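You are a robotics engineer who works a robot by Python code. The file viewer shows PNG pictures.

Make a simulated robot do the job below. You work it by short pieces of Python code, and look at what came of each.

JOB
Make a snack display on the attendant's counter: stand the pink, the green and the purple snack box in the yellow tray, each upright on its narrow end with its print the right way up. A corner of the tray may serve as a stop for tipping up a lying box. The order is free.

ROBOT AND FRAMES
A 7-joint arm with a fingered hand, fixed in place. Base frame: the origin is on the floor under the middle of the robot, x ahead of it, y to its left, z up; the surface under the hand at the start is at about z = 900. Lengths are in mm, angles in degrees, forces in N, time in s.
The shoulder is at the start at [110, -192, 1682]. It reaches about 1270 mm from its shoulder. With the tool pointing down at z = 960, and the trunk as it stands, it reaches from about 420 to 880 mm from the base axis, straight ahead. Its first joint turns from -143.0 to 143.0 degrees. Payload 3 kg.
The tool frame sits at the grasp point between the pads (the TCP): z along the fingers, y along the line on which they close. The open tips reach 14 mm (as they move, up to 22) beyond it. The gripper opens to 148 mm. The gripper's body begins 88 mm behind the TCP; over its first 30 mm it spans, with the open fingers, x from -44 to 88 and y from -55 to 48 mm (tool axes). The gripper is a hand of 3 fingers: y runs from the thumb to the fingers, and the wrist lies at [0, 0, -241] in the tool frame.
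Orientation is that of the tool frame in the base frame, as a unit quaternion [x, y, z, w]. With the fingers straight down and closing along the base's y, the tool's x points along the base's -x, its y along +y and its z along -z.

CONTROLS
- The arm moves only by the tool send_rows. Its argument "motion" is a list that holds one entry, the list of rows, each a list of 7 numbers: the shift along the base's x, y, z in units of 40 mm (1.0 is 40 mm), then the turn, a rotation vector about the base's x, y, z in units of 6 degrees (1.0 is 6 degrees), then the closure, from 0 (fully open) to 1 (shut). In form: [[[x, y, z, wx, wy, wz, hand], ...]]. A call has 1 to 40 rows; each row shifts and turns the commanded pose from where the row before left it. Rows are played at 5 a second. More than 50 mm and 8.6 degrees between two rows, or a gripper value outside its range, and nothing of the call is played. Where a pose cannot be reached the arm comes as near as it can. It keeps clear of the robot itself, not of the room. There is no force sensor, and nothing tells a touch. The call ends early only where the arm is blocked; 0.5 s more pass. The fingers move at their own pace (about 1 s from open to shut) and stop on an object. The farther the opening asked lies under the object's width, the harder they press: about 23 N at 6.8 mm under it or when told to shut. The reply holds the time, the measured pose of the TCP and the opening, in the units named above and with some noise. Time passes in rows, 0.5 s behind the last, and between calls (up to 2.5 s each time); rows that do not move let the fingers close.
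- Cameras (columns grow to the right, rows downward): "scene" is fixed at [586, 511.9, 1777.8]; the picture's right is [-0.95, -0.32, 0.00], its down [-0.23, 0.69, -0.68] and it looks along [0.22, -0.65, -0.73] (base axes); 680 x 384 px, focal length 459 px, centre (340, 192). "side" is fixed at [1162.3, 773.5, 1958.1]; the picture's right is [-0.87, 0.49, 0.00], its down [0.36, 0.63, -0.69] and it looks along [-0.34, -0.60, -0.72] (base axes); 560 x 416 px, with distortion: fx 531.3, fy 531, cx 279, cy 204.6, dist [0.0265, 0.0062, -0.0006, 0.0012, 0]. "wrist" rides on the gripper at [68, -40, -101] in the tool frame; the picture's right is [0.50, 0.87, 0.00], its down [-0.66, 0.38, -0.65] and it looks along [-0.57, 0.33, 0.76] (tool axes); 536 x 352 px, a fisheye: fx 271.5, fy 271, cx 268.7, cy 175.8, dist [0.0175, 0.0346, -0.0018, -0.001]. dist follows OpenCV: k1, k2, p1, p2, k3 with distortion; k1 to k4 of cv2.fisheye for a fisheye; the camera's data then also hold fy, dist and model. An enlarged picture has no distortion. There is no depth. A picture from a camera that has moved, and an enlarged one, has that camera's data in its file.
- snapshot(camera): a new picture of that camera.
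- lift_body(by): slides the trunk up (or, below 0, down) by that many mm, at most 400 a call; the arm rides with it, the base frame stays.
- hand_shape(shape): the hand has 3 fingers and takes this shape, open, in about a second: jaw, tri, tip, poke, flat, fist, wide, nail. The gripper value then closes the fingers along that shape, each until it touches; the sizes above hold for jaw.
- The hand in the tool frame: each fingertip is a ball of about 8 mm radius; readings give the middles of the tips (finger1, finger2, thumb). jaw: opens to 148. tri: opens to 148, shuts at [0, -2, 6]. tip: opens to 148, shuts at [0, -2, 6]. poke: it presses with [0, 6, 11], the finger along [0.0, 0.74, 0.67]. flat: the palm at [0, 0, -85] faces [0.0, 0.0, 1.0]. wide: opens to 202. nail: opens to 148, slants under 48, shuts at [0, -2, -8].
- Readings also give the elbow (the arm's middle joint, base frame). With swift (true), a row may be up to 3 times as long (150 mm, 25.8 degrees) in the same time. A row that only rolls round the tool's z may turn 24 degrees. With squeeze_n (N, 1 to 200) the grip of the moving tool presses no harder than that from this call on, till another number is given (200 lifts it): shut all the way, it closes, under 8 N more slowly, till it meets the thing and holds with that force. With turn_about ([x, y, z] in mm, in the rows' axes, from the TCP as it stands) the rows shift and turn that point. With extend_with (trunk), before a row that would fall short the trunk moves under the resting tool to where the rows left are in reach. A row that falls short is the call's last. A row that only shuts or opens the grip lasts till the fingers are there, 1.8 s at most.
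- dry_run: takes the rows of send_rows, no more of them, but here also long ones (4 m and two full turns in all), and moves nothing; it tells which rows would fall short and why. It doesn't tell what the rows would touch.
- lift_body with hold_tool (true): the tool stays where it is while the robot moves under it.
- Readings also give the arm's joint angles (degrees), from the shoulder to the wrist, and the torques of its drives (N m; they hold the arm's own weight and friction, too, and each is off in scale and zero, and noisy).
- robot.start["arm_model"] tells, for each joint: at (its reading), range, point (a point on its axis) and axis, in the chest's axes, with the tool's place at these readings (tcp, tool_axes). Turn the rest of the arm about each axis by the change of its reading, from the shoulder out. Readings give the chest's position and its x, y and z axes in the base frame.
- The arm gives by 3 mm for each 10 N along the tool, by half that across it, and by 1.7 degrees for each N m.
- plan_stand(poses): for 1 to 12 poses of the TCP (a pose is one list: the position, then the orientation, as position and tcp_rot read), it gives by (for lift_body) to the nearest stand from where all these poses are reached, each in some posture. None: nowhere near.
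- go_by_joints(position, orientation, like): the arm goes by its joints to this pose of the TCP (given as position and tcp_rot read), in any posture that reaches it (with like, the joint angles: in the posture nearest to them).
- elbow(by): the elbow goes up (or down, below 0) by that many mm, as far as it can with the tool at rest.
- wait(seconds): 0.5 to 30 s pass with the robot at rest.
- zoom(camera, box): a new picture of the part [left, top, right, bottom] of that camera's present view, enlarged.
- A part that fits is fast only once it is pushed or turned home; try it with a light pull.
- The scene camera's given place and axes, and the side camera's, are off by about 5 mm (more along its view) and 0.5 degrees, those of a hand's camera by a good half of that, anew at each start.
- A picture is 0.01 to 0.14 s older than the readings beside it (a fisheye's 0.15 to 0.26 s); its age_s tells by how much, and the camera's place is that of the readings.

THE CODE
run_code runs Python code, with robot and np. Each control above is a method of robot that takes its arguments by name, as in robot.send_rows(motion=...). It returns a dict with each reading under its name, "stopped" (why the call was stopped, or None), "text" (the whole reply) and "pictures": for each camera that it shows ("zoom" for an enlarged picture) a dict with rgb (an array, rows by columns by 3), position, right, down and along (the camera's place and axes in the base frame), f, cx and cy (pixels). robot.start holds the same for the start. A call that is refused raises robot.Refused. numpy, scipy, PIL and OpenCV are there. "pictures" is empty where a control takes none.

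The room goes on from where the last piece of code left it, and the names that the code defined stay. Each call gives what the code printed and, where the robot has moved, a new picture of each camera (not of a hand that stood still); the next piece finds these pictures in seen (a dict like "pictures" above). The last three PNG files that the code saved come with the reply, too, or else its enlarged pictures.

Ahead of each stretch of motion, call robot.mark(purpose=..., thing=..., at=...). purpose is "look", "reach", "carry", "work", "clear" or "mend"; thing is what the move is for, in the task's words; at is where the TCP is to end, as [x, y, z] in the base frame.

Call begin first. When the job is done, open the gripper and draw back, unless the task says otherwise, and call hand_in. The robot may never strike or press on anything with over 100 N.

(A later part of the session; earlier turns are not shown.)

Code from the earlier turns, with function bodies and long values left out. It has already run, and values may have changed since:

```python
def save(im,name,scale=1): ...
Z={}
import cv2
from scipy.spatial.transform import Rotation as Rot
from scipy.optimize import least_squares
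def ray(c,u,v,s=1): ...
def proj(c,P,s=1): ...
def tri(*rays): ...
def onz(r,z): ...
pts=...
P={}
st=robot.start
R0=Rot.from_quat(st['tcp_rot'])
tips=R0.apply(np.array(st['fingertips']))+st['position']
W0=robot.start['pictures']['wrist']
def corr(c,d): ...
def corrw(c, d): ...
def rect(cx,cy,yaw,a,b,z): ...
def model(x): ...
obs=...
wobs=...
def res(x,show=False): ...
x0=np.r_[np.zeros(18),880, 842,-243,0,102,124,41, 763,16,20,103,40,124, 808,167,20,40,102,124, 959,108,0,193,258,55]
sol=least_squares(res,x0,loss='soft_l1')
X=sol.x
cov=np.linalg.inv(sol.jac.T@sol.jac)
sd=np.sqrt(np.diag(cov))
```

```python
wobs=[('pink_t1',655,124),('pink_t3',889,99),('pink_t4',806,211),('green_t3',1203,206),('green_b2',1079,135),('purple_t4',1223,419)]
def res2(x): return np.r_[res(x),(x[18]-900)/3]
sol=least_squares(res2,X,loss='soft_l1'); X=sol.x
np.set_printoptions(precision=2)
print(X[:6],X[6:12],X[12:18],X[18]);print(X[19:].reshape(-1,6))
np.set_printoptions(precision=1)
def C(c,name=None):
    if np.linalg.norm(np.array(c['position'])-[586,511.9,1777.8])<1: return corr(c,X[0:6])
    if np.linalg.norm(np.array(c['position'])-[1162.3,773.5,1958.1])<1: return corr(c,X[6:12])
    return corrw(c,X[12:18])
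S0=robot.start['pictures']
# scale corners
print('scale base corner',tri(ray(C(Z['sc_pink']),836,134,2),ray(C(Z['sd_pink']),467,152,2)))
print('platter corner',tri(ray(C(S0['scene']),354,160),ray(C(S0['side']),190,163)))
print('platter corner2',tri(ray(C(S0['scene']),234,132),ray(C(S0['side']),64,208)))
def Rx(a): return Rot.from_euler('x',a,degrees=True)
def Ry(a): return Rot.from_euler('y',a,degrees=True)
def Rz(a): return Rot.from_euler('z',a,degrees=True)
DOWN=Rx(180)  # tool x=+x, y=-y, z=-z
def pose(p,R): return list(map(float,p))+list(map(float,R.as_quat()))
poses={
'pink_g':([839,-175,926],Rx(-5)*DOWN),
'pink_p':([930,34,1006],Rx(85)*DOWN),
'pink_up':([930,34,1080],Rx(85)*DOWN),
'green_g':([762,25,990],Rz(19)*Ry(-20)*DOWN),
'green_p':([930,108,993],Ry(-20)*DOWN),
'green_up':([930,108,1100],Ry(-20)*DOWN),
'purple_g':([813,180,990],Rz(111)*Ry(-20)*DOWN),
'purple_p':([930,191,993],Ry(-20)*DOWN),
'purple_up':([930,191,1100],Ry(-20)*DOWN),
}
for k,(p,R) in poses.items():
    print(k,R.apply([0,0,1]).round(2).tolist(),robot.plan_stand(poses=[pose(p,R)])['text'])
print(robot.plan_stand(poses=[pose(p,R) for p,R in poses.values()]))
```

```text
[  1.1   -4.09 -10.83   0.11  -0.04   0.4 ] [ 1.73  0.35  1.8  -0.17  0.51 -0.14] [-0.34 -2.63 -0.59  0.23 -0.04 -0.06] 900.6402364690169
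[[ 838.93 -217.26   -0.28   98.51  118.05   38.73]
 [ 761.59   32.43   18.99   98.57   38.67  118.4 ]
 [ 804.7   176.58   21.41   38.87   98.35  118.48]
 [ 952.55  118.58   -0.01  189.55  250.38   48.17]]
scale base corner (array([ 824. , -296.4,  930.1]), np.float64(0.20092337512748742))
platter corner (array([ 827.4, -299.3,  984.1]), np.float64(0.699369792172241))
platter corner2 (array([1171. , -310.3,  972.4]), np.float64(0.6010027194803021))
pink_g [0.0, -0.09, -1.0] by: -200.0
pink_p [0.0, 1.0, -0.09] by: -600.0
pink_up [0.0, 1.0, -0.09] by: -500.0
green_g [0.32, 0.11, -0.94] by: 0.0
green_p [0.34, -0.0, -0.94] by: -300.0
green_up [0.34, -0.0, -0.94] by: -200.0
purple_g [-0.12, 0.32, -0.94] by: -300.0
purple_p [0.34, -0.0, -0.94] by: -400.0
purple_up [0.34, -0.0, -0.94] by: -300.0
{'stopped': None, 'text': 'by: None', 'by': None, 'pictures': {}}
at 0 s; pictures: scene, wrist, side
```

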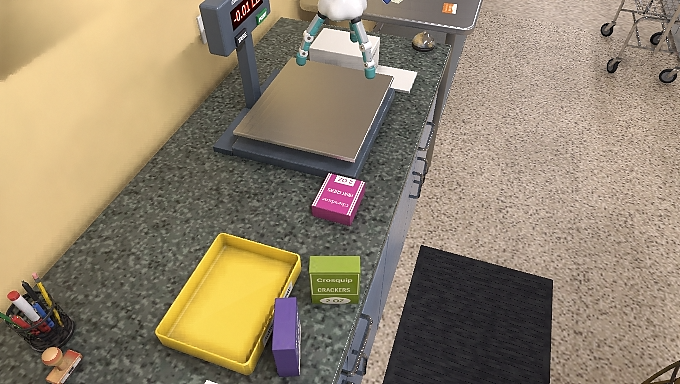

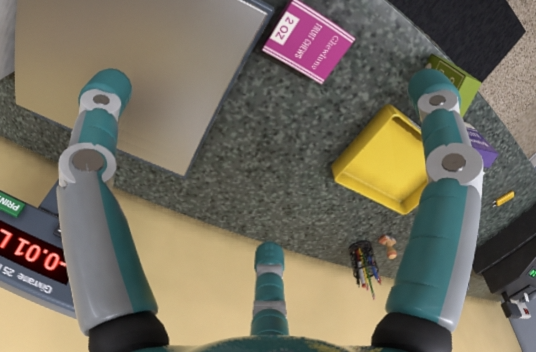

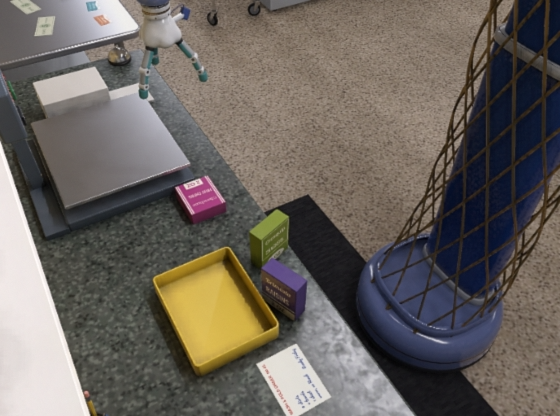

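```python
AM=robot.start['arm_model']
AT=np.array(AM['at']);RG=np.array(AM['range']);PT=np.array(AM['point']);AX=np.array(AM['axis'])
TA=np.array(AM['tool_axes']); 
CH0=np.array(st['chest position']);CA0=np.array(st['chest axes'])
print(np.linalg.norm(AX,axis=1).round(2), CH0+np.array(AM['tcp'])@CA0, (TA@CA0).round(3).tolist(), R0.as_matrix().T.round(3).tolist())
def fk(q,dz=0,ch=None,ca=None):
    ch=CH0+[0,0,dz] if ch is None else np.array(ch); ca=CA0 if ca is None else np.array(ca)
    R=ca.T.copy(); t=ch.copy(); pts=[]
    for i in range(7):
        pts.append(R@PT[i]+t)
        Ri=Rot.from_rotvec(AX[i]*np.radians(q[i]-AT[i])).as_matrix()
        t=t+R@(PT[i]-Ri@PT[i]); R=R@Ri
    return R@np.array(AM['tcp'])+t, Rot.from_matrix(R@TA.T), np.array(pts)
def ik(p,R,dz=0,q0=None,w=0.02):
    q0=AT if q0 is None else np.array(q0)
    def f(q):
        pp,RR,_=fk(q,dz); return np.r_[pp-p,(RR*R.inv()).as_rotvec()*300,w*(q-q0)*np.linalg.norm(AX,axis=1)]
    s=least_squares(f,np.clip(q0,RG[:,0]+.1,RG[:,1]-.1),bounds=(RG[:,0],RG[:,1]))
    return s.x,np.linalg.norm(s.fun[:6])
print(fk(AT)[2])
qs=AT.copy(); qs[6]+=180
for k,(p,R) in poses.items():
    for dz in(-200,-300,-400,-500,-600):
        q,e=ik(np.array(p),R,dz,qs)
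        print(k,dz,q,round(e,1),fk(q,dz)[2][3])
```

```text
[1. 3. 2. 4. 1. 3. 1.] [ 870.  -281.5 1267.8] [[-1.0, 0.005, 0.009], [0.006, 1.0, 0.005], [-0.009, 0.005, -1.0]] [[-1.0, 0.004, -0.004], [0.004, 1.0, 0.008], [0.004, 0.008, -1.0]]
[[ 108.8 -191.9 1683.5]
 [ 179.3 -279.5 1494.5]
 [ 302.8 -370.5 1506. ]
 [ 613.5 -324.9 1551.6]
 [ 688.  -313.  1576.5]
 [ 872.1 -282.8 1508.5]
 [ 871.6 -282.4 1448.4]]
pink_g -200 [ 45.   27.  -33.5   1.1 -12.8 -30.9 111.5] 0.0 [ 615.  -232.2 1285.2]
pink_g -300 [ 49.1  31.  -35.6   2.5  -1.7 -34.3 111.7] 0.0 [ 600.4 -243.  1241.2]
pink_g -400 [ 50.3  34.8 -34.7   4.4   9.6 -38.  112.1] 0.0 [ 593.4 -252.  1191.2]
pink_g -500 [ 45.6  37.  -29.7   4.5  16.5 -39.  109.9] 39.1 [ 603.4 -253.  1136.5]
pink_g -600 [ 42.3  37.  -25.6   5.8  19.2 -39.  108. ] 113.0 [ 614.3 -266.2 1049.5]
pink_p -200 [ 10.1  21.7   1.8   2.   82.4 -32.7  71.4] 31.3 [ 650.5 -269.4 1129.1]
pink_p -300 [  9.9  24.2   1.8   1.8  83.6 -33.8  78.4] 8.4 [ 668.4 -270.2 1087. ]
pink_p -400 [ 19.3  26.5  -5.2   2.3  82.9 -33.   87.9] 0.1 [ 678.5 -289.7 1043.3]
pink_p -500 [ 21.1  29.3  -6.5   2.1  85.4 -32.9  95.6] 0.0 [ 680.  -293.9 1010.1]
pink_p -600 [  9.7  32.2   1.9   1.3  87.4 -34.7 101.2] 2.9 [ 672.7 -270.5  981.7]
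pink_up -200 [  9.9  23.5   1.8   1.8  83.3 -33.6  76.5] 13.4 [ 664.3 -270.  1171.3]
pink_up -300 [ 16.4  25.9  -3.    2.1  82.9 -33.3  85.2] 0.1 [ 677.6 -283.8 1129. ]
pink_up -400 [ 21.6  28.5  -6.9   2.3  84.5 -32.8  93.9] 0.0 [ 679.9 -294.8 1091.4]
pink_up -500 [ 13.3  31.6  -0.7   1.4  87.2 -34.2  99.3] 0.1 [ 676.6 -277.9 1065.6]
pink_up -600 [  9.7  34.1   2.1   1.2  88.4 -34.3 106.6] 16.3 [ 661.5 -270.  1026.6]
green_g -200 [  7.4  37.  -18.2 -16.   21.4  -8.2  82.1] 0.1 [ 610.7  -29.1 1469.8]
green_g -300 [ 36.9  37.  -36.   -0.7  18.6 -27.5 106.1] 77.8 [ 576.8 -118.9 1313.7]
green_g -400 [ 41.8  37.  -36.    7.4  21.9 -37.9 112.6] 77.7 [ 581.4 -159.3 1213.7]
green_g -500 [ 46.5  37.  -36.   11.1  27.9 -39.  115.5] 71.3 [ 582.4 -198.3 1113.7]
green_g -600 [ 51.3  37.  -36.   14.4  34.3 -39.  119.4] 106.2 [ 580.2 -238.1 1013.7]
green_p -200 [ 13.7  26.8 -25.8   5.6 -19.3 -29.9 123.7] 0.0 [ 621.6  -22.2 1269.2]
green_p -300 [ 15.2  30.3 -26.2   5.9 -11.4 -32.6 124. ] 0.0 [ 622.3  -32.  1232.3]
green_p -400 [ 12.3  33.4 -23.    6.5  -3.9 -35.4 122.6] 0.0 [ 623.7  -32.4 1192.9]
green_p -500 [  2.1  35.7 -14.9   6.9  -0.9 -38.3 117.5] 0.0 [ 622.2  -14.5 1150.3]
green_p -600 [-21.2  37.    0.3   7.3  -8.5 -39.  104.9] 28.2 [ 594.    34.1 1091.9]
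green_up -200 [ 15.1  30.5 -26.1   6.  -10.8 -32.8 124. ] 0.0 [ 622.4  -32.4 1336.6]
green_up -300 [ 11.9  33.6 -22.6   6.5  -3.4 -35.6 122.4] 0.0 [ 623.7  -31.9 1297.1]
green_up -400 [  0.8  35.8 -14.    7.   -1.1 -38.5 116.8] 0.0 [ 621.8  -11.6 1253.7]
green_up -500 [-21.9  37.    0.7   7.5  -9.  -39.  104.5] 32.7 [ 592.7   36.  1191.8]
green_up -600 [-27.   37.    3.1   9.9 -13.7 -39.  100.4] 97.2 [ 580.8   54.5 1091.2]
purple_g -200 [ 16.5  26.1 -24.5   6.4  11.1 -34.7  13.5] 0.0 [ 636.2  -59.8 1254.1]
purple_g -300 [ 17.5  29.1 -24.5   7.2  19.1 -37.4  18.5] 0.0 [ 639.7  -68.3 1210.9]
purple_g -400 [ 13.9  32.9 -20.6   6.5  29.1 -39.   20.8] 0.0 [ 642.8  -69.4 1186.4]
purple_g -500 [  4.1  37.  -12.7   3.3  33.6 -39.   15.9] 9.3 [ 625.8  -54.6 1181. ]
purple_g -600 [ 11.9  37.  -15.6   6.4  43.8 -39.   25.4] 73.4 [ 631.4  -94.8 1075.5]
purple_p -200 [ -6.4  26.7 -15.    7.  -16.3 -30.9 122.1] 0.0 [ 617.7   62.9 1254.7]
purple_p -300 [ -4.   29.7 -16.4   6.9 -12.5 -33.4 122.6] 0.0 [ 620.    54.1 1220.5]
purple_p -400 [-11.3  32.2 -10.5   7.4  -8.6 -36.2 118.6] 0.1 [ 617.    65.3 1179.5]
purple_p -500 [-18.5  34.5  -5.1   7.8  -7.8 -38.3 114.2] 15.8 [ 601.6   73.1 1134. ]
purple_p -600 [-18.8  37.   -4.6   7.4  -6.8 -39.  113.2] 43.8 [ 582.2   63.3 1090.4]
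purple_up -200 [ -4.1  29.9 -16.3   6.9 -12.2 -33.6 122.5] 0.0 [ 620.1   54.  1324.9]
purple_up -300 [-12.8  32.4  -9.4   7.4  -8.6 -36.4 117.8] 0.1 [ 616.    68.2 1283. ]
purple_up -400 [-18.5  34.7  -5.1   7.8  -7.7 -38.4 114.1] 17.5 [ 600.5   72.4 1237.9]
purple_up -500 [-19.5  37.   -4.1   7.6  -7.2 -39.  112.8] 46.5 [ 581.2   64.9 1190.7]
purple_up -600 [-25.6  37.   -0.8   9.8 -11.8 -39.  108. ] 101.2 [ 569.6   82.2 1091.8]
at 0 s; pictures: none, as the robot has not moved
```

```python
for x in(915,925):
  for yaw in(0,-5,-10,-15,-20):
    print('pink',x,yaw,robot.plan_stand(poses=[pose([x,36,1008],Rz(yaw)*Rx(85)*DOWN)])['by'])
for t in(20,25,30):
  for yaw in(0,-10):
    print('tilt',t,yaw,[robot.plan_stand(poses=[pose(p,R)])['by'] for p,R in[([920,109,993],Rz(yaw)*Ry(-t)*DOWN),([920,190,993],Rz(yaw)*Ry(-t)*DOWN),([813,180,990],Rz(111)*Ry(-t)*DOWN)]])
for t in(20,25,30):
    # green near the robot together with a pose that needs the trunk low
    print('green',t,[robot.plan_stand(poses=[pose([839,-175,926],Rx(-5)*DOWN),pose([762,25,z],Rz(19)*Ry(-t)*DOWN)])['by'] for z in(990,1060,1100)])
```

```text
pink 915 0 -500.0
pink 915 -5 -400.0
pink 915 -10 -400.0
pink 915 -15 -300.0
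pink 915 -20 -300.0
pink 925 0 -600.0
pink 925 -5 -500.0
pink 925 -10 -400.0
pink 925 -15 -400.0
pink 925 -20 -300.0
tilt 20 0 [-300.0, -400.0, -300.0]
tilt 20 -10 [-300.0, -400.0, -300.0]
tilt 25 0 [-200.0, -300.0, -300.0]
tilt 25 -10 [-200.0, -400.0, -300.0]
tilt 30 0 [-200.0, -300.0, -300.0]
tilt 30 -10 [-200.0, -300.0, -300.0]
green 20 [-200.0, -200.0, -100.0]
green 25 [-200.0, -200.0, -200.0]
green 30 [-200.0, -200.0, -200.0]
at 0 s; pictures: scene, wrist, side
```

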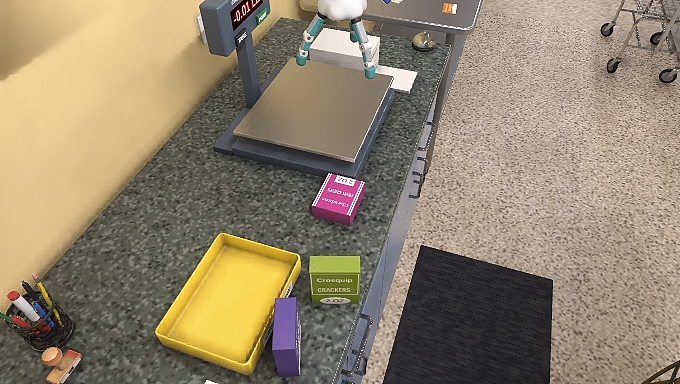

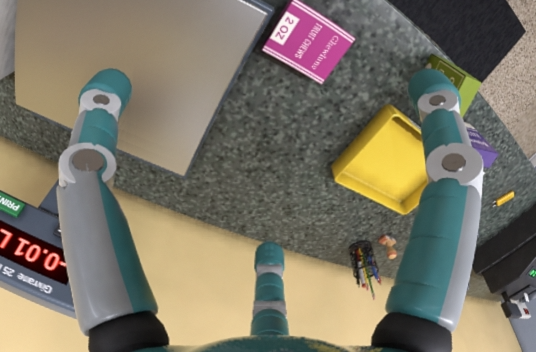

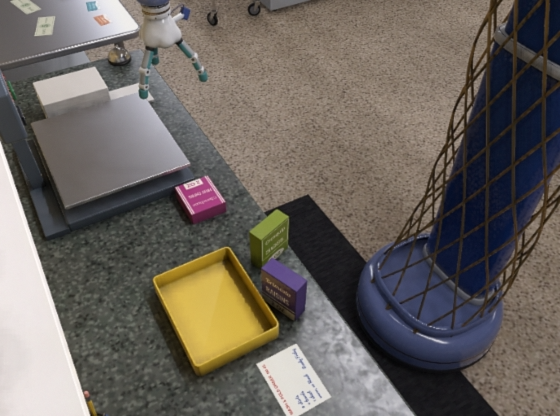

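```python
def longrows(p0,R0_,wps):
    rows=[];p=np.array(p0,float);R=R0_
    for w in wps:
        pp,RR=np.array(w[0],float),w[1]; h=w[2] if len(w)>2 else 0
        rows.append(list((pp-p)/40)+list(np.degrees((RR*R.inv()).as_rotvec())/6)+[h]);p,R=pp,RR
    return [[list(map(float,r)) for r in rows]]
def seq(dz,yaw,t,x=920):
    u=np.array([0,0,dz])
    W=[([846,-230,1279-dz],Rz(90)*DOWN),([839,-175,1270-dz],Rx(-5)*DOWN),([839,-175,926],Rx(-5)*DOWN),([839,-175,1000],Rx(-5)*DOWN),
       ([880,-80,1070],Rz(yaw/2)*Rx(40)*DOWN),([x,36,1075],Rz(yaw)*Rx(85)*DOWN),([x,36,1008],Rz(yaw)*Rx(85)*DOWN),([x-10,-10,1085],Rz(yaw)*Rx(85)*DOWN),
       ([750,22,1070],Rz(19)*Ry(-t)*DOWN),([762,25,990],Rz(19)*Ry(-t)*DOWN),([762,25,1060],Rz(19)*Ry(-t)*DOWN),([x,109,1060],Rz(yaw)*Ry(-t)*DOWN),([x,109,993],Rz(yaw)*Ry(-t)*DOWN),([x-20,109,1085],Rz(yaw)*Ry(-t)*DOWN),
       ([820,165,1070],Rz(111)*Ry(-t)*DOWN),([813,180,990],Rz(111)*Ry(-t)*DOWN),([813,180,1060],Rz(111)*Ry(-t)*DOWN),([x,190,1060],Rz(yaw)*Ry(-t)*DOWN),([x,190,993],Rz(yaw)*Ry(-t)*DOWN)]
    return [(np.array(p)+u,R) for p,R in W]
r=robot.dry_run(motion=longrows(st['position'],R0,seq(250,-15,25)))
print(r)
```

```text
{'stopped': None, 'text': 'would fall short: row 2, 3, 9, 12 (row 2: joint 3, 6 at its end (1 is at the shoulder); short by 31.0 mm and 49.0 degrees; another posture of the arm reaches the last pose; with extend_with the robot looks for a place from which the rows are in reach)\nfingertips at the last pose, as now bent (base frame): [[976.0, 136.0, 1268.0], [851.0, 169.0, 1208.0], [945.0, 271.0, 1238.0]]', 'would fall short': 'row 2, 3, 9, 12 (row 2: joint 3, 6 at its end (1 is at the shoulder); short by 31.0 mm and 49.0 degrees; another posture of the arm reaches the last pose; with extend_with the robot looks for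 a place from which the rows are in reach)', 'fingertips at the last pose, as now bent (base frame)': [[976.0, 136.0, 1268.0], [851.0, 169.0, 1208.0], [945.0, 271.0, 1238.0]], 'pictures': {}}
at 0 s; pictures: scene, wrist, side
```

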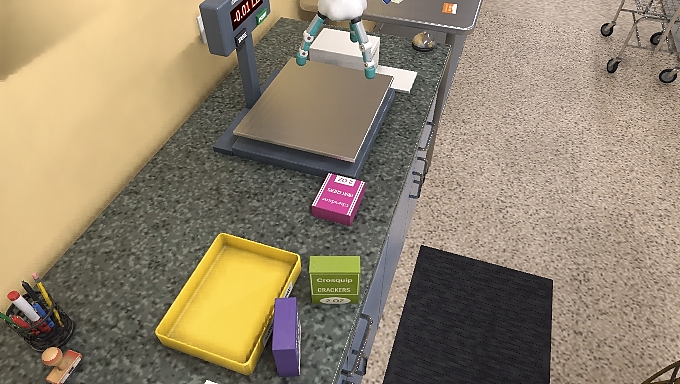

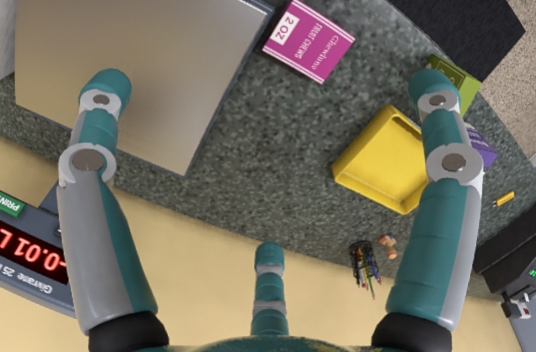

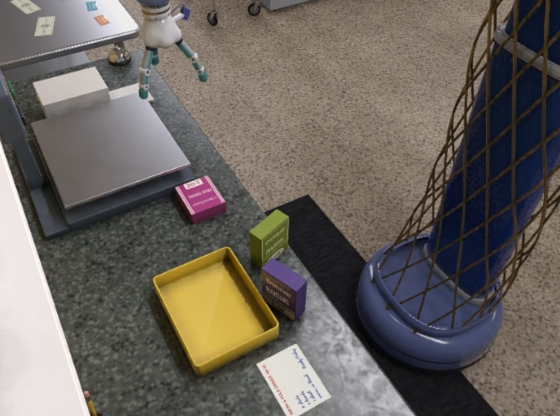

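```python
def dry(W,p0=None,Rr=None):
    r=robot.dry_run(motion=longrows(st['position'] if p0 is None else p0,R0 if Rr is None else Rr,W))
    return r.get('would fall short',r['text'].split('\n')[0])
for z in(1260,1240,1220,1200,1180,1160,1140):
    print(z,dry([([850,-230,(1279+z)/2],Rz(90)*Rx(-2)*DOWN),([839,-175,z],Rx(-5)*DOWN)])[:150])
def seq(dz,yaw,t,x=920):
    u=np.array([0,0,dz])
    W=[([850,-230,1240-dz],Rz(90)*DOWN),([839,-175,950],Rx(-5)*DOWN),([839,-175,926],Rx(-5)*DOWN),([845,-165,970],Rx(5)*DOWN),
       ([880,-80,1050],Rz(yaw/2)*Rx(45)*DOWN),([x,36,1075],Rz(yaw)*Rx(85)*DOWN),([x,36,1008],Rz(yaw)*Rx(85)*DOWN),([x-10,-10,1085],Rz(yaw)*Rx(85)*DOWN),
       ([750,22,1050],Rz(19)*Ry(-t)*DOWN),([762,25,990],Rz(19)*Ry(-t)*DOWN),([772,35,1050],Rz(19)*Ry(-t)*DOWN),([x,109,1050],Rz(yaw)*Ry(-t)*DOWN),([x,109,993],Rz(yaw)*Ry(-t)*DOWN),([x-20,109,1075],Rz(yaw)*Ry(-t)*DOWN),
       ([820,165,1060],Rz(111)*Ry(-t)*DOWN),([813,180,990],Rz(111)*Ry(-t)*DOWN),([813,180,1050],Rz(111)*Ry(-t)*DOWN),([x,190,1050],Rz(yaw)*Ry(-t)*DOWN),([x,190,993],Rz(yaw)*Ry(-t)*DOWN)]
    return [(np.array(p)+u,R) for p,R in W]
for dz in(150,200,250,300):
  for yaw in(0,-15):
    print(dz,yaw,dry(seq(dz,yaw,25))[:140])
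```

```text
1260 row 2 (row 2: joint 3, 6 at its end (1 is at the shoulder); short by 45.0 mm and 70.0 degrees; another posture of the arm reaches the last pose; with 
1240 row 2 (row 2: joint 3, 6 at its end (1 is at the shoulder); short by 47.0 mm and 70.0 degrees; another posture of the arm reaches the last pose; with 
1220 row 2 (row 2: joint 3, 6 at its end (1 is at the shoulder); short by 50.0 mm and 70.0 degrees; another posture of the arm reaches the last pose; with 
1200 row 2 (row 2: joint 3, 6 at its end (1 is at the shoulder); short by 33.0 mm and 44.0 degrees; another posture of the arm reaches the last pose; with 
1180 every row is in reach
1160 every row is in reach
1140 every row is in reach
150 0 row 6, 7, 8 (row 6: the arm can't take that pose from this posture; short by 26.0 mm and 8.0 degrees; another posture of the arm reaches the
150 -15 every row is in reach
200 0 row 6, 7, 8 (row 6: the arm can't take that pose from this posture; short by 3.0 mm and 1.0 degrees; another posture of the arm reaches the 
200 -15 every row is in reach
250 0 row 7 (row 7: the arm can't take that pose from this posture; short by 29.0 mm and 0.0 degrees; another posture of the arm reaches the last 
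250 -15 every row is in reach
300 0 row 2, 3, 9, 10, 11, 12 (row 2: joint 3, 6 at its end (1 is at the shoulder); short by 24.0 mm and 36.0 degrees; another posture of the arm 
300 -15 row 2, 3, 9, 10, 11, 12 (row 2: joint 3, 6 at its end (1 is at the shoulder); short by 24.0 mm and 36.0 degrees; another posture of the arm
at 0 s; pictures: scene, wrist, side
```

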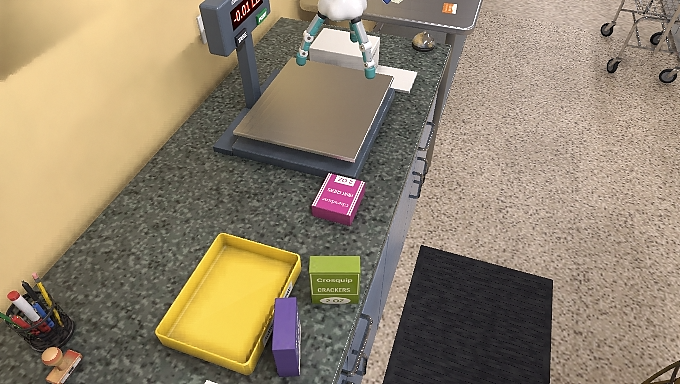

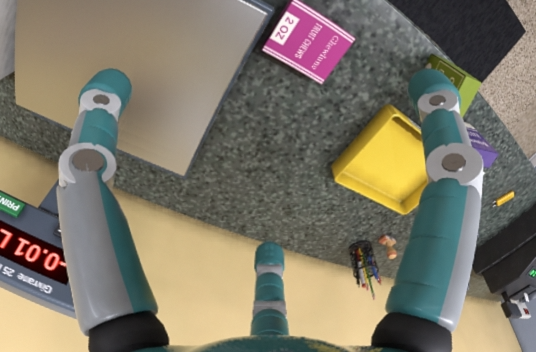

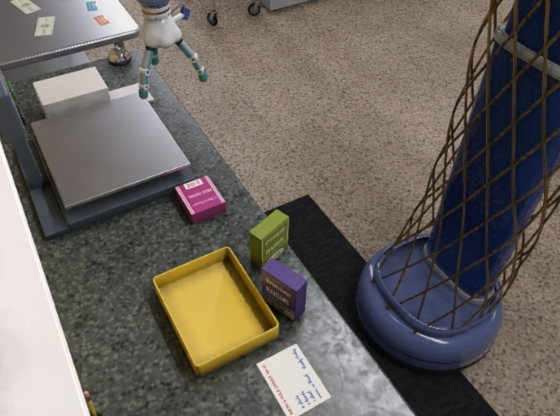

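```python
from scipy.spatial.transform import Slerp
for dz in(180,200,220):
  for yaw in(-5,-8,-10,-12):
    print(dz,yaw,dry(seq(dz,yaw,25,x=922))[:140])
def mkrows(p0,R0_,wps,h0,vmax=30,wmax=8.0):
    """wps: (p,R,h[,vmax[,wmax]]); straight pieces, cut into rows"""
    rows=[];p=np.array(p0,float);R=R0_;h=h0
    for w in wps:
        pp=np.array(w[0],float);RR=w[1];hh=w[2]; v=w[3] if len(w)>3 else vmax; wm=w[4] if len(w)>4 else wmax
        rv=np.degrees((RR*R.inv()).as_rotvec())
        n=int(max(1,np.ceil(np.linalg.norm(pp-p)/v-1e-6),np.ceil(np.linalg.norm(rv)/wm-1e-6)))
        for i in range(n): rows.append([float(a) for a in list((pp-p)/n/40)+list(rv/n/6)+[h+(hh-h)*(i+1)/n]])
        p,R,h=pp,RR,hh
    return rows
W=[([852,-240,1230],Rz(90)*DOWN,0),([839,-172,1160],Rx(-5)*DOWN,0)]
rows=mkrows(st['position'],R0,W,0,wmax=8.4);print(len(rows))
print(robot.dry_run(motion=[rows])['text'])
```

```text
180 -5 row 7 (row 7: the arm can't take that pose from this posture; short by 27.0 mm and 0.0 degrees; another posture of the arm reaches the last 
180 -8 every row is in reach
180 -10 every row is in reach
180 -12 every row is in reach
200 -5 row 7 (row 7: the arm can't take that pose from this posture; short by 9.0 mm and 0.0 degrees; another posture of the arm reaches the last p
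200 -8 every row is in reach
200 -10 every row is in reach
200 -12 every row is in reach
220 -5 row 9, 10, 11, 12 (row 9: joint 3, 6 at its end (1 is at the shoulder); short by 85.0 mm and 42.0 degrees; another posture of the arm reache
220 -8 every row is in reach
220 -10 every row is in reach
220 -12 every row is in reach
22
every row is in reach
fingertips at the last pose, as now bent (base frame): [[912.0, -210.0, 1157.0], [770.0, -210.0, 1157.0], [841.0, -87.0, 1146.0]]
at 0 s; pictures: scene, wrist, side
```

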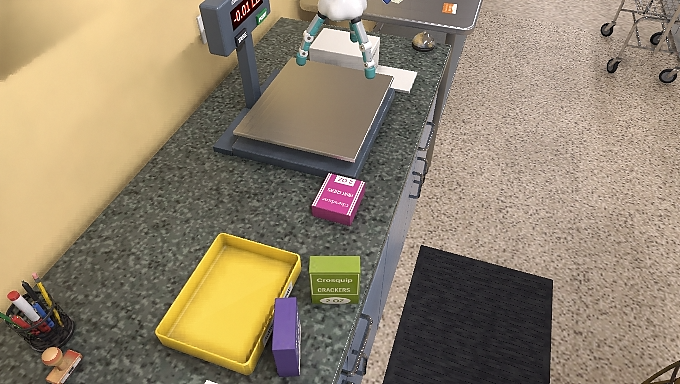

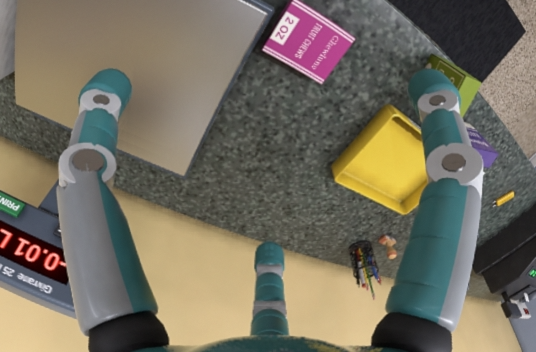

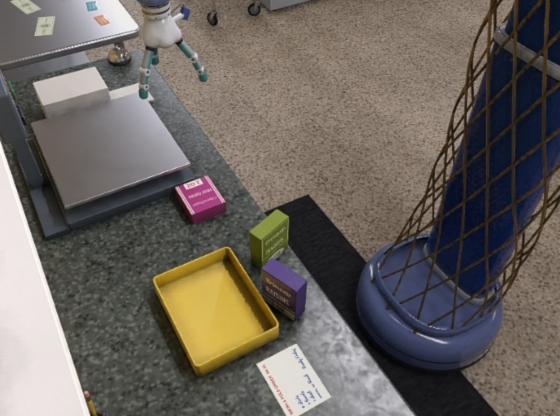

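```python
LOG=[]
def show(r):
    print(r['stopped'],'t',r.get('time'),'p',r['position'],'gap',r['finger_gap'],'tips',r['fingertips'])
    print('  q',r['joint angles'],'elbow',r['elbow'],'chest',r['chest position'],'tau',r['joint torques'])
    LOG.append(r)
CUR={'p':np.array(st['position']),'R':R0,'h':0.0}
def go(W,check=True,vmax=30,wmax=8.0,**kw):
    rows=mkrows(CUR['p'],CUR['R'],W,CUR['h'],vmax,wmax)
    return play(rows,W[-1],check,**kw)
def play(rows,end,check=True,**kw):
    if check:
        d=robot.dry_run(motion=[rows])
        if 'would fall short' in d: print('NOT PLAYED',d['text']); return None
    r=robot.send_rows(motion=[rows],**kw)
    CUR.update(p=np.array(end[0],float),R=end[1],h=end[2])
    show(r)
    print('  rows',len(rows),'err',np.array(r['position'])-CUR['p'],np.degrees((Rot.from_quat(r['tcp_rot'])*CUR['R'].inv()).as_rotvec()))
    return r
robot.mark(purpose='reach',thing='pink snack box',at=[839,-172,926])
r1=go(W,wmax=8.4)
print(r1['text'])
if r1['stopped'] is None:
    W1=robot.snapshot(camera='wrist')['pictures']['wrist']
    r2=robot.lift_body(by=-190); show(r2); CUR['p']=CUR['p']+[0,0,-190]
    print(r2['text'])
```

```text
None t 5.9 p [838.0, -169.8, 1163.3] gap 147.8 tips [[70.6, 41.9, 6.1], [-71.2, 41.9, 6.4], [0.3, -81.9, 6.4]]
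  q [36.7, 21.1, -30.4, 10.4, -31.1, -38.9, 97.4] elbow [599.9, -178.9, 1405.1] chest [-21.3, -1.3, 1599.3] tau [-0.87, 13.63, -5.53, 3.87, -0.17, -0.04, 0.25]
  rows 22 err [-1.   2.2  3.3] [ 0.1 -0.2 -0.2]
time: 5.9
position: [838.0, -169.8, 1163.3]
tcp_rot: [0.999, -0.002, 0.002, 0.043]
finger_gap: 147.8
shape: jaw
fingertips: [[70.6, 41.9, 6.1], [-71.2, 41.9, 6.4], [0.3, -81.9, 6.4]]
joint angles: [36.7, 21.1, -30.4, 10.4, -31.1, -38.9, 97.4]
joint torques: [-0.87, 13.63, -5.53, 3.87, -0.17, -0.04, 0.25]
elbow: [599.9, -178.9, 1405.1]
joints allow a turn about the tool's z of: [70.0, -280.0]
trunk travel left (down, up): [-800.0, 90.0]
chest position: [-21.3, -1.3, 1599.3]
chest axes: [[0.9999, 0.0001, 0.0134], [-0.0001, 1.0, 0.0014], [-0.0134, -0.0014, 0.9999]]
None t 8.6 p [840.2, -169.1, 973.9] gap 147.8 tips [[70.6, 41.9, 6.1], [-71.2, 41.9, 6.4], [0.3, -81.9, 6.4]]
  q [37.3, 21.0, -30.8, 10.4, -31.6, -38.9, 97.4] elbow [597.3, -180.3, 1219.9] chest [-18.1, -1.4, 1410.9] tau [-1.19, 13.34, -5.46, 4.4, -0.25, -0.11, 0.33]
time: 8.6
position: [840.2, -169.1, 973.9]
tcp_rot: [0.999, -0.001, 0.004, 0.043]
finger_gap: 147.8
shape: jaw
fingertips: [[70.6, 41.9, 6.1], [-71.2, 41.9, 6.4], [0.3, -81.9, 6.4]]
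joint angles: [37.3, 21.0, -30.8, 10.4, -31.6, -38.9, 97.4]
joint torques: [-1.19, 13.34, -5.46, 4.4, -0.25, -0.11, 0.33]
elbow: [597.3, -180.3, 1219.9]
trunk travel left (down, up): [-610.0, 280.0]
chest position: [-18.1, -1.4, 1410.9]
chest axes: [[0.9999, 0.0, 0.0133], [0.0, 1.0, 0.0014], [-0.0133, -0.0014, 0.9999]]
at 9 s; pictures: scene, wrist, side
```

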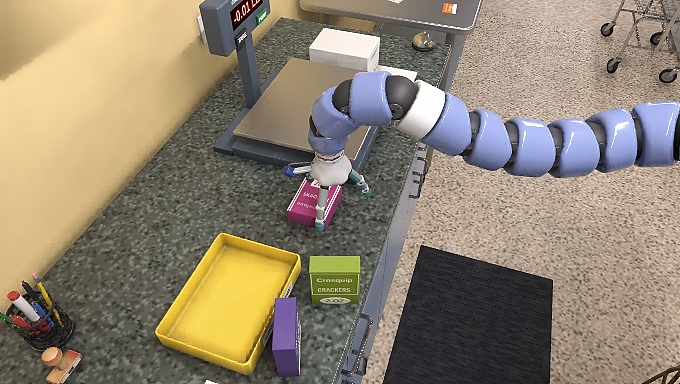

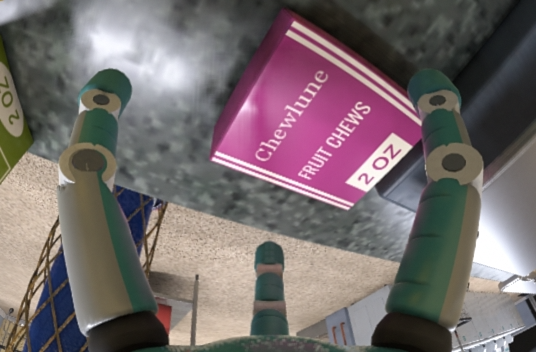

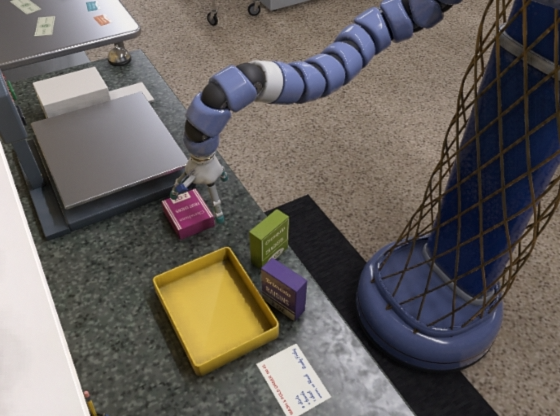

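```python
W2=seen['wrist']
Z['sc_pink2']=robot.zoom(camera='scene',box=[270,165,383,229+6])['pictures']['zoom']
Z['sd_pink2']=robot.zoom(camera='side',box=[148,175,241,244])['pictures']['zoom']
for k in ['sc_pink2','sd_pink2']: save(Z[k]['rgb'],k+'.png',2)
save(W1['rgb'],'w1.png',2.5)
M=model(X)
print(proj(C(W1),[M[f'pink_t{i}'] for i in(1,2,3,4)],2.5))
```

```text
[[873.1 131.9]
 [764.9 278.9]
 [567.3 183.3]
 [667.1   5.2]]
at 9 s; pictures: sc_pink2.png, sd_pink2.png, w1.png
```

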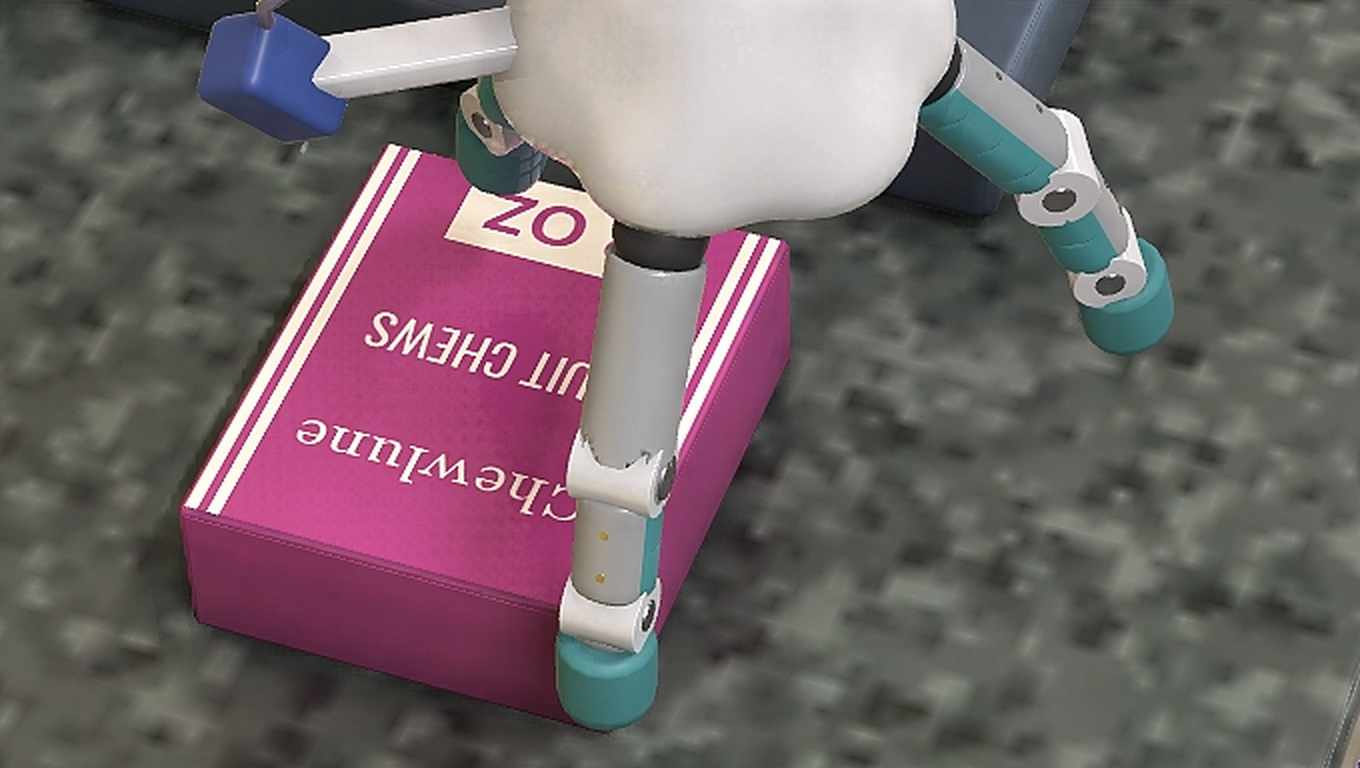

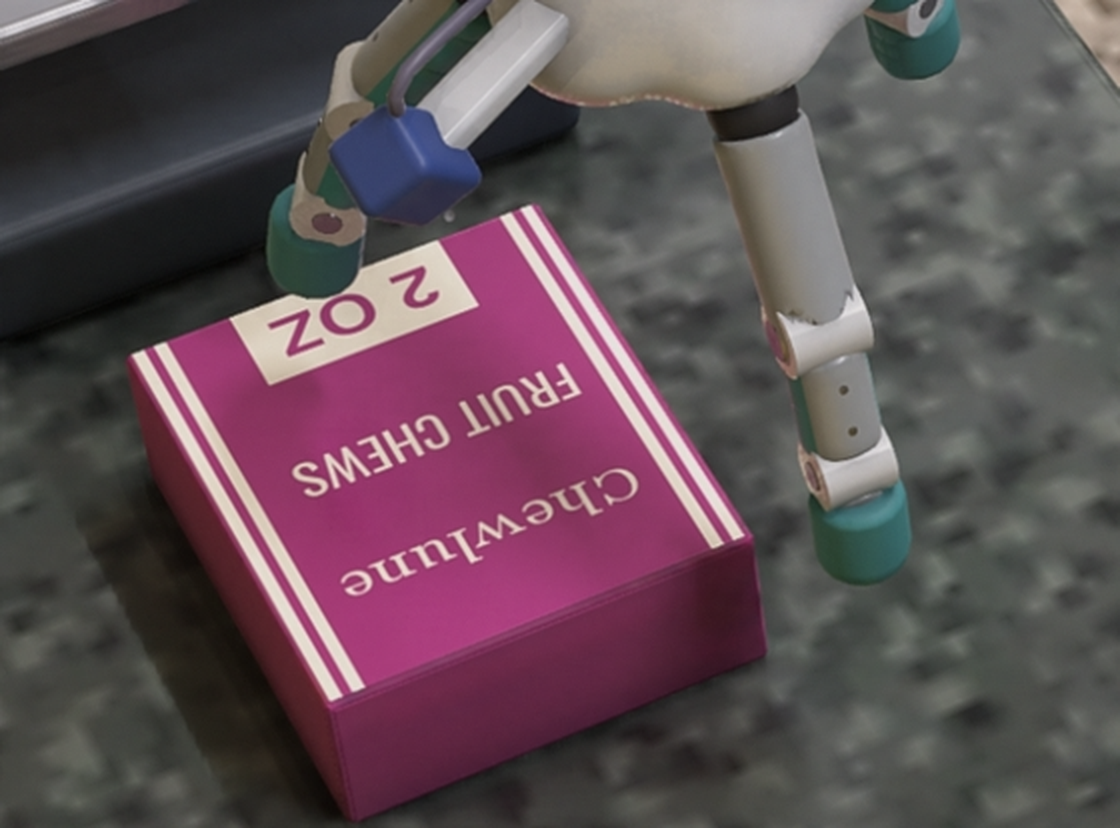

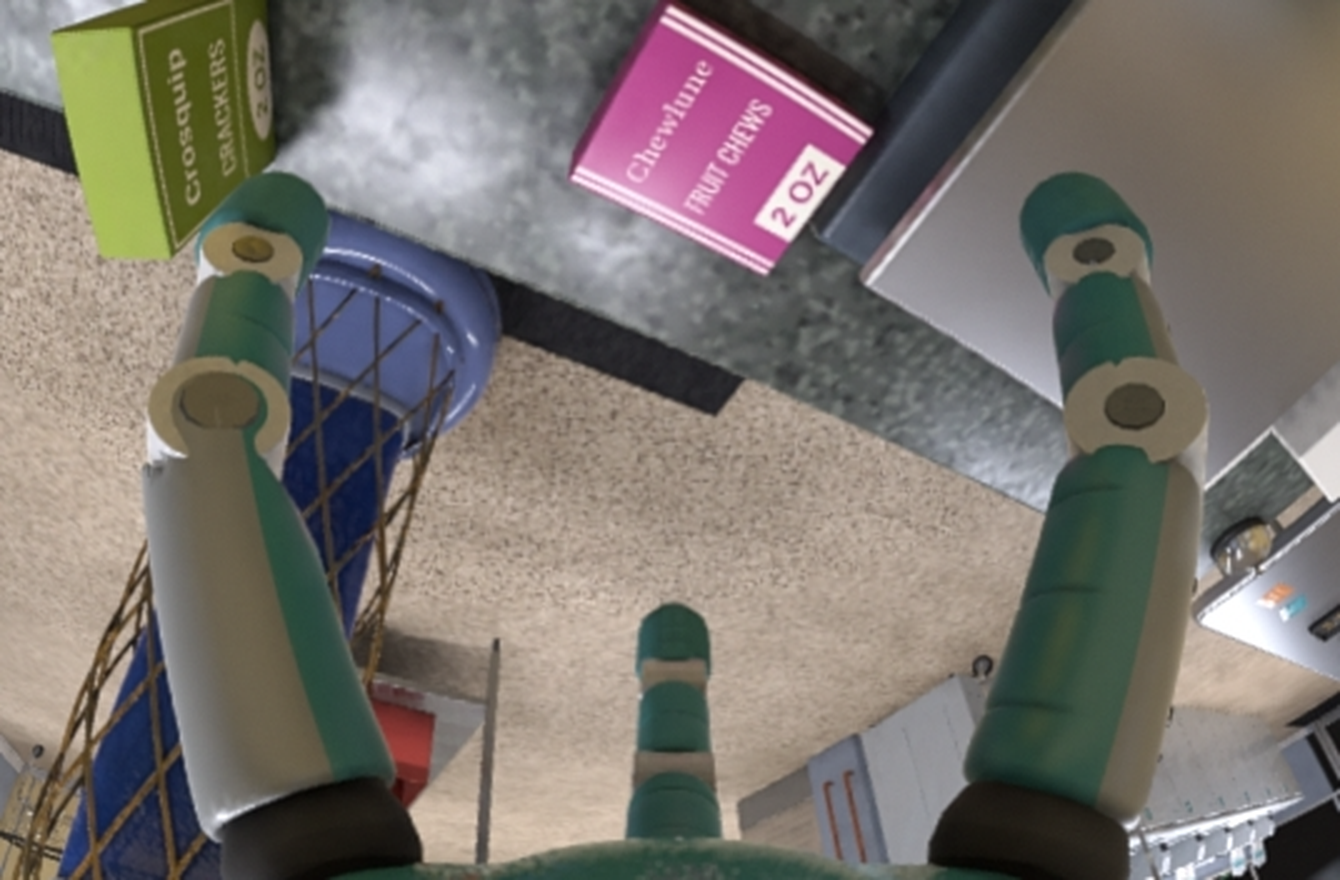

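```python
def tipsW(r,ro=0):
    t=np.array(r['fingertips'],float); rad=t.copy(); rad[:,2]=0; rad/=np.linalg.norm(rad,axis=1)[:,None]
    return Rot.from_quat(r['tcp_rot']).apply(t+ro*rad)+r['position']
obs=[o for o in obs if o[0] not in('f1','f2','th')]
obs+=[('f1','sc_hand',935,628,5),('f2','sc_hand',350,517,5),('th','sc_hand',800,324,5),('f1','sd_hand',824,614,5),('f2','sd_hand',347,749,5),('th','sd_hand',443,483,5)]
obs+=[('f1b','sc_pink2',502,149,5),('f2b','sc_pink2',1126,308,5),('thb','sc_pink2',607,679,5),('f1b','sd_pink2',314,250,5),('f2b','sd_pink2',914,33,5),('thb','sd_pink2',862,536,5)]
obs+=[('pk_t1','sc_pink2',386,143,3),('pk_t2','sc_pink2',789,241,3),('pk_t4','sc_pink2',179,511,3),('pk_b4','sc_pink2',196,622,3),
      ('pk_t1','sd_pink2',127,357,3),('pk_t2','sd_pink2',540,203,3),('pk_t3','sd_pink2',753,538,3),('pk_t4','sd_pink2',333,708,3),('pk_b3','sd_pink2',767,655,3),('pk_b4','sd_pink2',354,824,3)]
WO=[(W0,k,u,v,3 if k.startswith('pink') else 6) for k,u,v in wobs]
WO+=[(W1,'pink_t1',873,130,3),(W1,'pink_t2',767,275,3),(W1,'pink_t3',569,178,3),(W1,'green_t2',171,259,4),(W1,'green_t3',101,256,4),(W1,'green_t4',52,31,5)]
save(W2['rgb'],'w2.png',2.5)
```

```text
at 9 s; pictures: w2.png
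```

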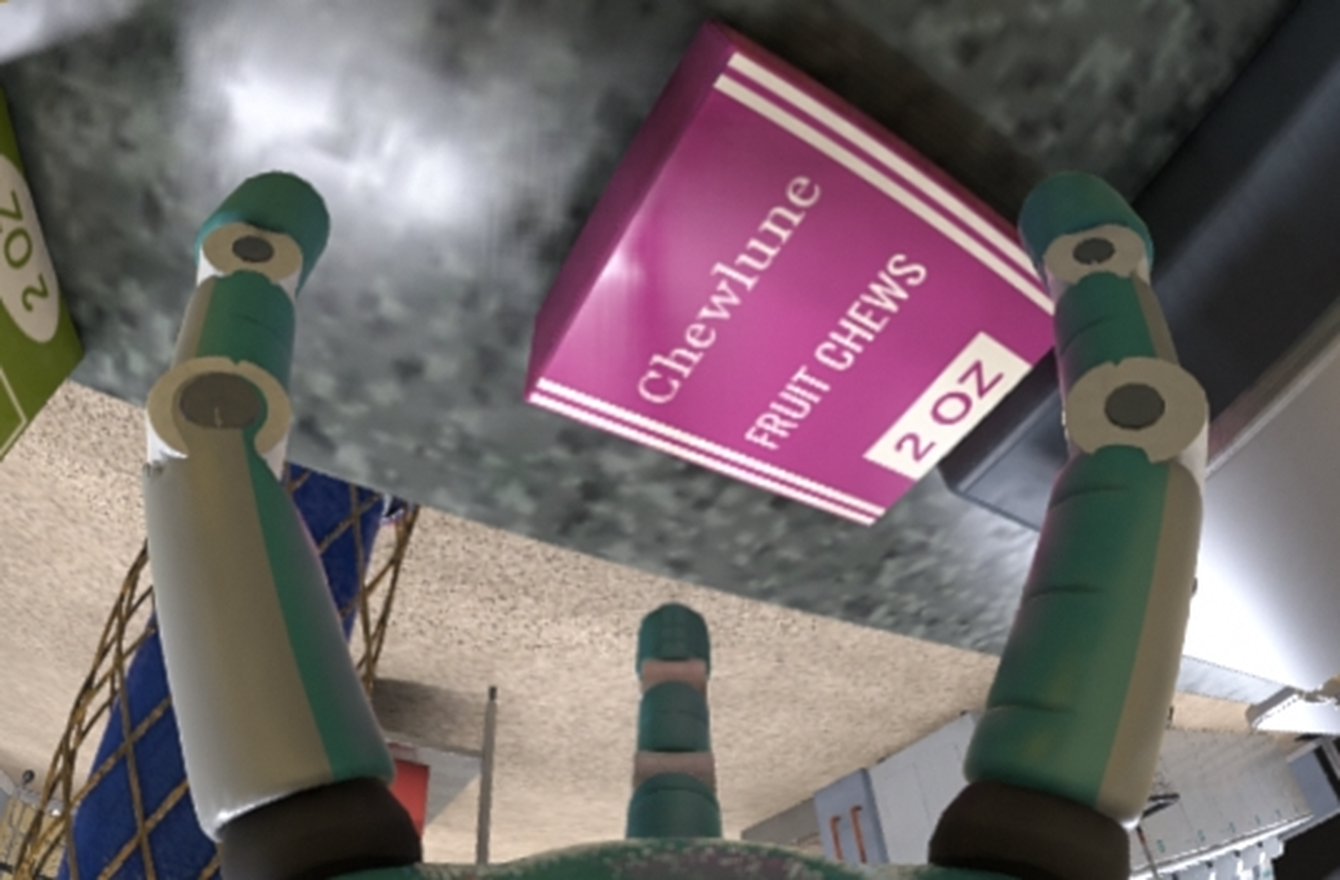

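```python
WO+=[(W2,'pk_t3',524,400,3),(W2,'pk_t2',872,527,3),(W2,'pk_t4',741,43,5),(W2,'pk_b4',709,17,5),(W2,'green_b2',85,355,6)]
base_model=model
def model2(x):
    M=base_model(x); zt=x[18]
    a,b,h=x[22:25]
    for i,p in enumerate(rect(x[43],x[44],x[45],a,b,zt+h)): M[f'pk_t{i+1}']=p
    for i,p in enumerate(rect(x[43],x[44],x[45],a,b,zt)): M[f'pk_b{i+1}']=p
    M['f1'],M['f2'],M['th']=tipsW(st,x[46])+x[47:50]
    M['f1b'],M['f2b'],M['thb']=tipsW(r2,x[46])+x[50:53]
    return M
def res3(x,show=False):
    M=model2(x); r=[]
    for k,c,u,v,sg in obs:
        cam=corr(Z[c],x[0:6] if c.startswith('sc') else x[6:12])
        e=proj(cam,M[k],2)[0]-[u,v]; r+=list(e/sg)
        if show and (np.abs(e).max()>4): print(k,c,e)
    for Wc,k,u,v,sg in WO:
        cam=corrw(Wc,x[12:18])
        cam['position']=cam['position']+(x[47:50] if Wc is W0 else x[50:53] if Wc is W2 else x[53:56])
        e=proj(cam,M[k],2.5)[0]-[u,v]; r+=list(e/sg)
        if show: print(k,'w',e)
    r+=list(x[0:3]/6)+list(x[3:6]/.5)+list(x[6:9]/6)+list(x[9:12]/.5)+list(x[12:15]/3)+list(x[15:18]/.3)+list(x[47:56]/0.7)
    return np.array(r)
x0=np.r_[X[:43],890,-180,0,1.5,np.zeros(9)]
sol=least_squares(res3,x0,loss='soft_l1'); X=sol.x
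res3(X,True)
np.set_printoptions(precision=2)
print(X[:6],X[6:12],X[12:18],X[18]);print(X[19:43].reshape(-1,6));print(X[43:])
cov=np.linalg.inv(sol.jac.T@sol.jac); sd=np.sqrt(np.diag(cov)); print(sd[18],sd[43:46])
np.set_printoptions(precision=1)
```

```text
pink_t4 sd_pink [-4.5  0. ]
th sc_hand [ 4.  -4.9]
f2 sd_hand [4.1 3.7]
th sd_hand [-4. -2.]
f2b sc_pink2 [-4.3 -2.5]
pink_t1 w [0.7 0. ]
pink_t3 w [4.9 3.1]
pink_t4 w [-4.  -3.4]
green_t3 w [-5.8 31. ]
green_b2 w [3.4 1.3]
purple_t4 w [-28.2   2. ]
pink_t1 w [9.4 7.1]
pink_t2 w [-1.5 -3.8]
pink_t3 w [1.3 3. ]
green_t2 w [ 4.1 22.1]
green_t3 w [ 2.6 22.4]
green_t4 w [-25.8  39.8]
pk_t3 w [-28.7  -1. ]
pk_t2 w [ -1.1 -12.7]
pk_t4 w [  1.2 -41. ]
pk_b4 w [  3.1 -65.8]
green_b2 w [38.6 87.3]
[  4.47  -1.46 -13.42   0.02  -0.05   0.17] [ 5.42  1.12  0.58 -0.22  0.43 -0.36] [ -0.12 -70.96 -23.38  -8.77   0.22  -1.27] 897.9280776233497
[[ 839.75 -217.95   -0.47   98.55  118.26   38.7 ]
 [ 763.28   32.69   18.7    98.61   38.65  118.35]
 [ 806.94  176.91   21.15   38.87   98.45  118.54]
 [ 954.79  118.     -0.23  189.82  250.9    48.02]]
[ 902.72 -178.09    0.03    1.2     0.3     0.45   -0.34    0.36    0.37   -0.3   -16.24   -8.21    1.69]
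1.6089041319604718 [0.85 1.28 0.29]
at 9 s; pictures: none, as the robot has not moved
```

```python
WOall=list(WO)
WO=[w for w in WOall if w[0] is not W2]
x0=np.r_[X[:12],np.zeros(6),900,X[19:47],np.zeros(9)]
sol=least_squares(res3,x0); X=sol.x
res3(X,True)
np.set_printoptions(precision=2)
print(X[:6],X[6:12],X[12:18],X[18]);print(X[19:43].reshape(-1,6));print(X[43:])
np.set_printoptions(precision=1)
M=model2(X)
for w in WOall:
    if w[0] is W2: print(w[1:4],proj(C(W2),M[w[1]],2.5))
print({a:b for a,b in W2.items() if a!='rgb'})
s=robot.snapshot(camera='wrist'); W3=s['pictures']['wrist']; print(s['text']); print({a:b for a,b in W3.items() if a!='rgb'})
save(W3['rgb'],'w3.png',2.5)
```

```text
pink_t4 sd_pink [-4.2  0.2]
th sc_hand [ 5.7 -3.8]
f2 sd_hand [3.9 4.6]
pink_t1 w [1.3 0.8]
pink_t3 w [ 0.7 -3.1]
pink_t4 w [-0.8 -0.9]
green_t3 w [-0.1  1.6]
green_b2 w [-2.6 -1.9]
purple_t4 w [-2.3  0.2]
pink_t1 w [ 0.7 -0.5]
pink_t2 w [-1.   0.9]
pink_t3 w [-0.1  2.1]
green_t2 w [ 0.7 -1.6]
green_t3 w [ 0.1 -0.8]
green_t4 w [-2.   0.1]
[  1.36  -2.17 -10.45   0.13  -0.08   0.35] [ 3.16  2.37  4.29 -0.13  0.44 -0.19] [-0.74 -2.22 -1.23  0.23 -0.08 -0.04] 898.9760319569632
[[ 839.62 -217.13   -0.33   98.61  118.48   38.59]
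 [ 762.24   33.35   18.88   98.78   38.74  118.74]
 [ 805.58  177.79   21.34   38.93   98.58  118.87]
 [ 953.84  119.38   -0.07  190.12  251.05   48.21]]
[ 902.65 -176.81    0.02    1.35    0.22   -0.06    0.02   -0.19    0.04    0.     -0.1     0.01    0.07]
('pk_t3', 524, 400) [[474.5 174.4]]
('pk_t2', 872, 527) [[907.5 379.5]]
('pk_t4', 741, 43) [[ 726.4 -293.2]]
('pk_b4', 709, 17) [[ 699.6 -244.5]]
('green_b2', 85, 355) [[ 81.2 355.2]]
{'position': array([ 907. , -122. , 1070.9]), 'right': array([ 0.5, -0.9,  0.1]), 'down': array([-0.7, -0.3,  0.7]), 'along': array([-0.6, -0.4, -0.7]), 'f': 271.5, 'cx': 268.7, 'cy': 175.8, 'fy': 271.0, 'dist': array([ 0.,  0., -0., -0.]), 'model': 'fisheye', 'age_s': 0.229}
taken
{'position': array([ 907. , -122. , 1070.6]), 'right': array([ 0.5, -0.9,  0.1]), 'down': array([-0.7, -0.3,  0.7]), 'along': array([-0.6, -0.4, -0.7]), 'f': 271.5, 'cx': 268.7, 'cy': 175.8, 'fy': 271.0, 'dist': array([ 0.,  0., -0., -0.]), 'model': 'fisheye', 'age_s': 0.229}
at 9 s; pictures: w3.png
```

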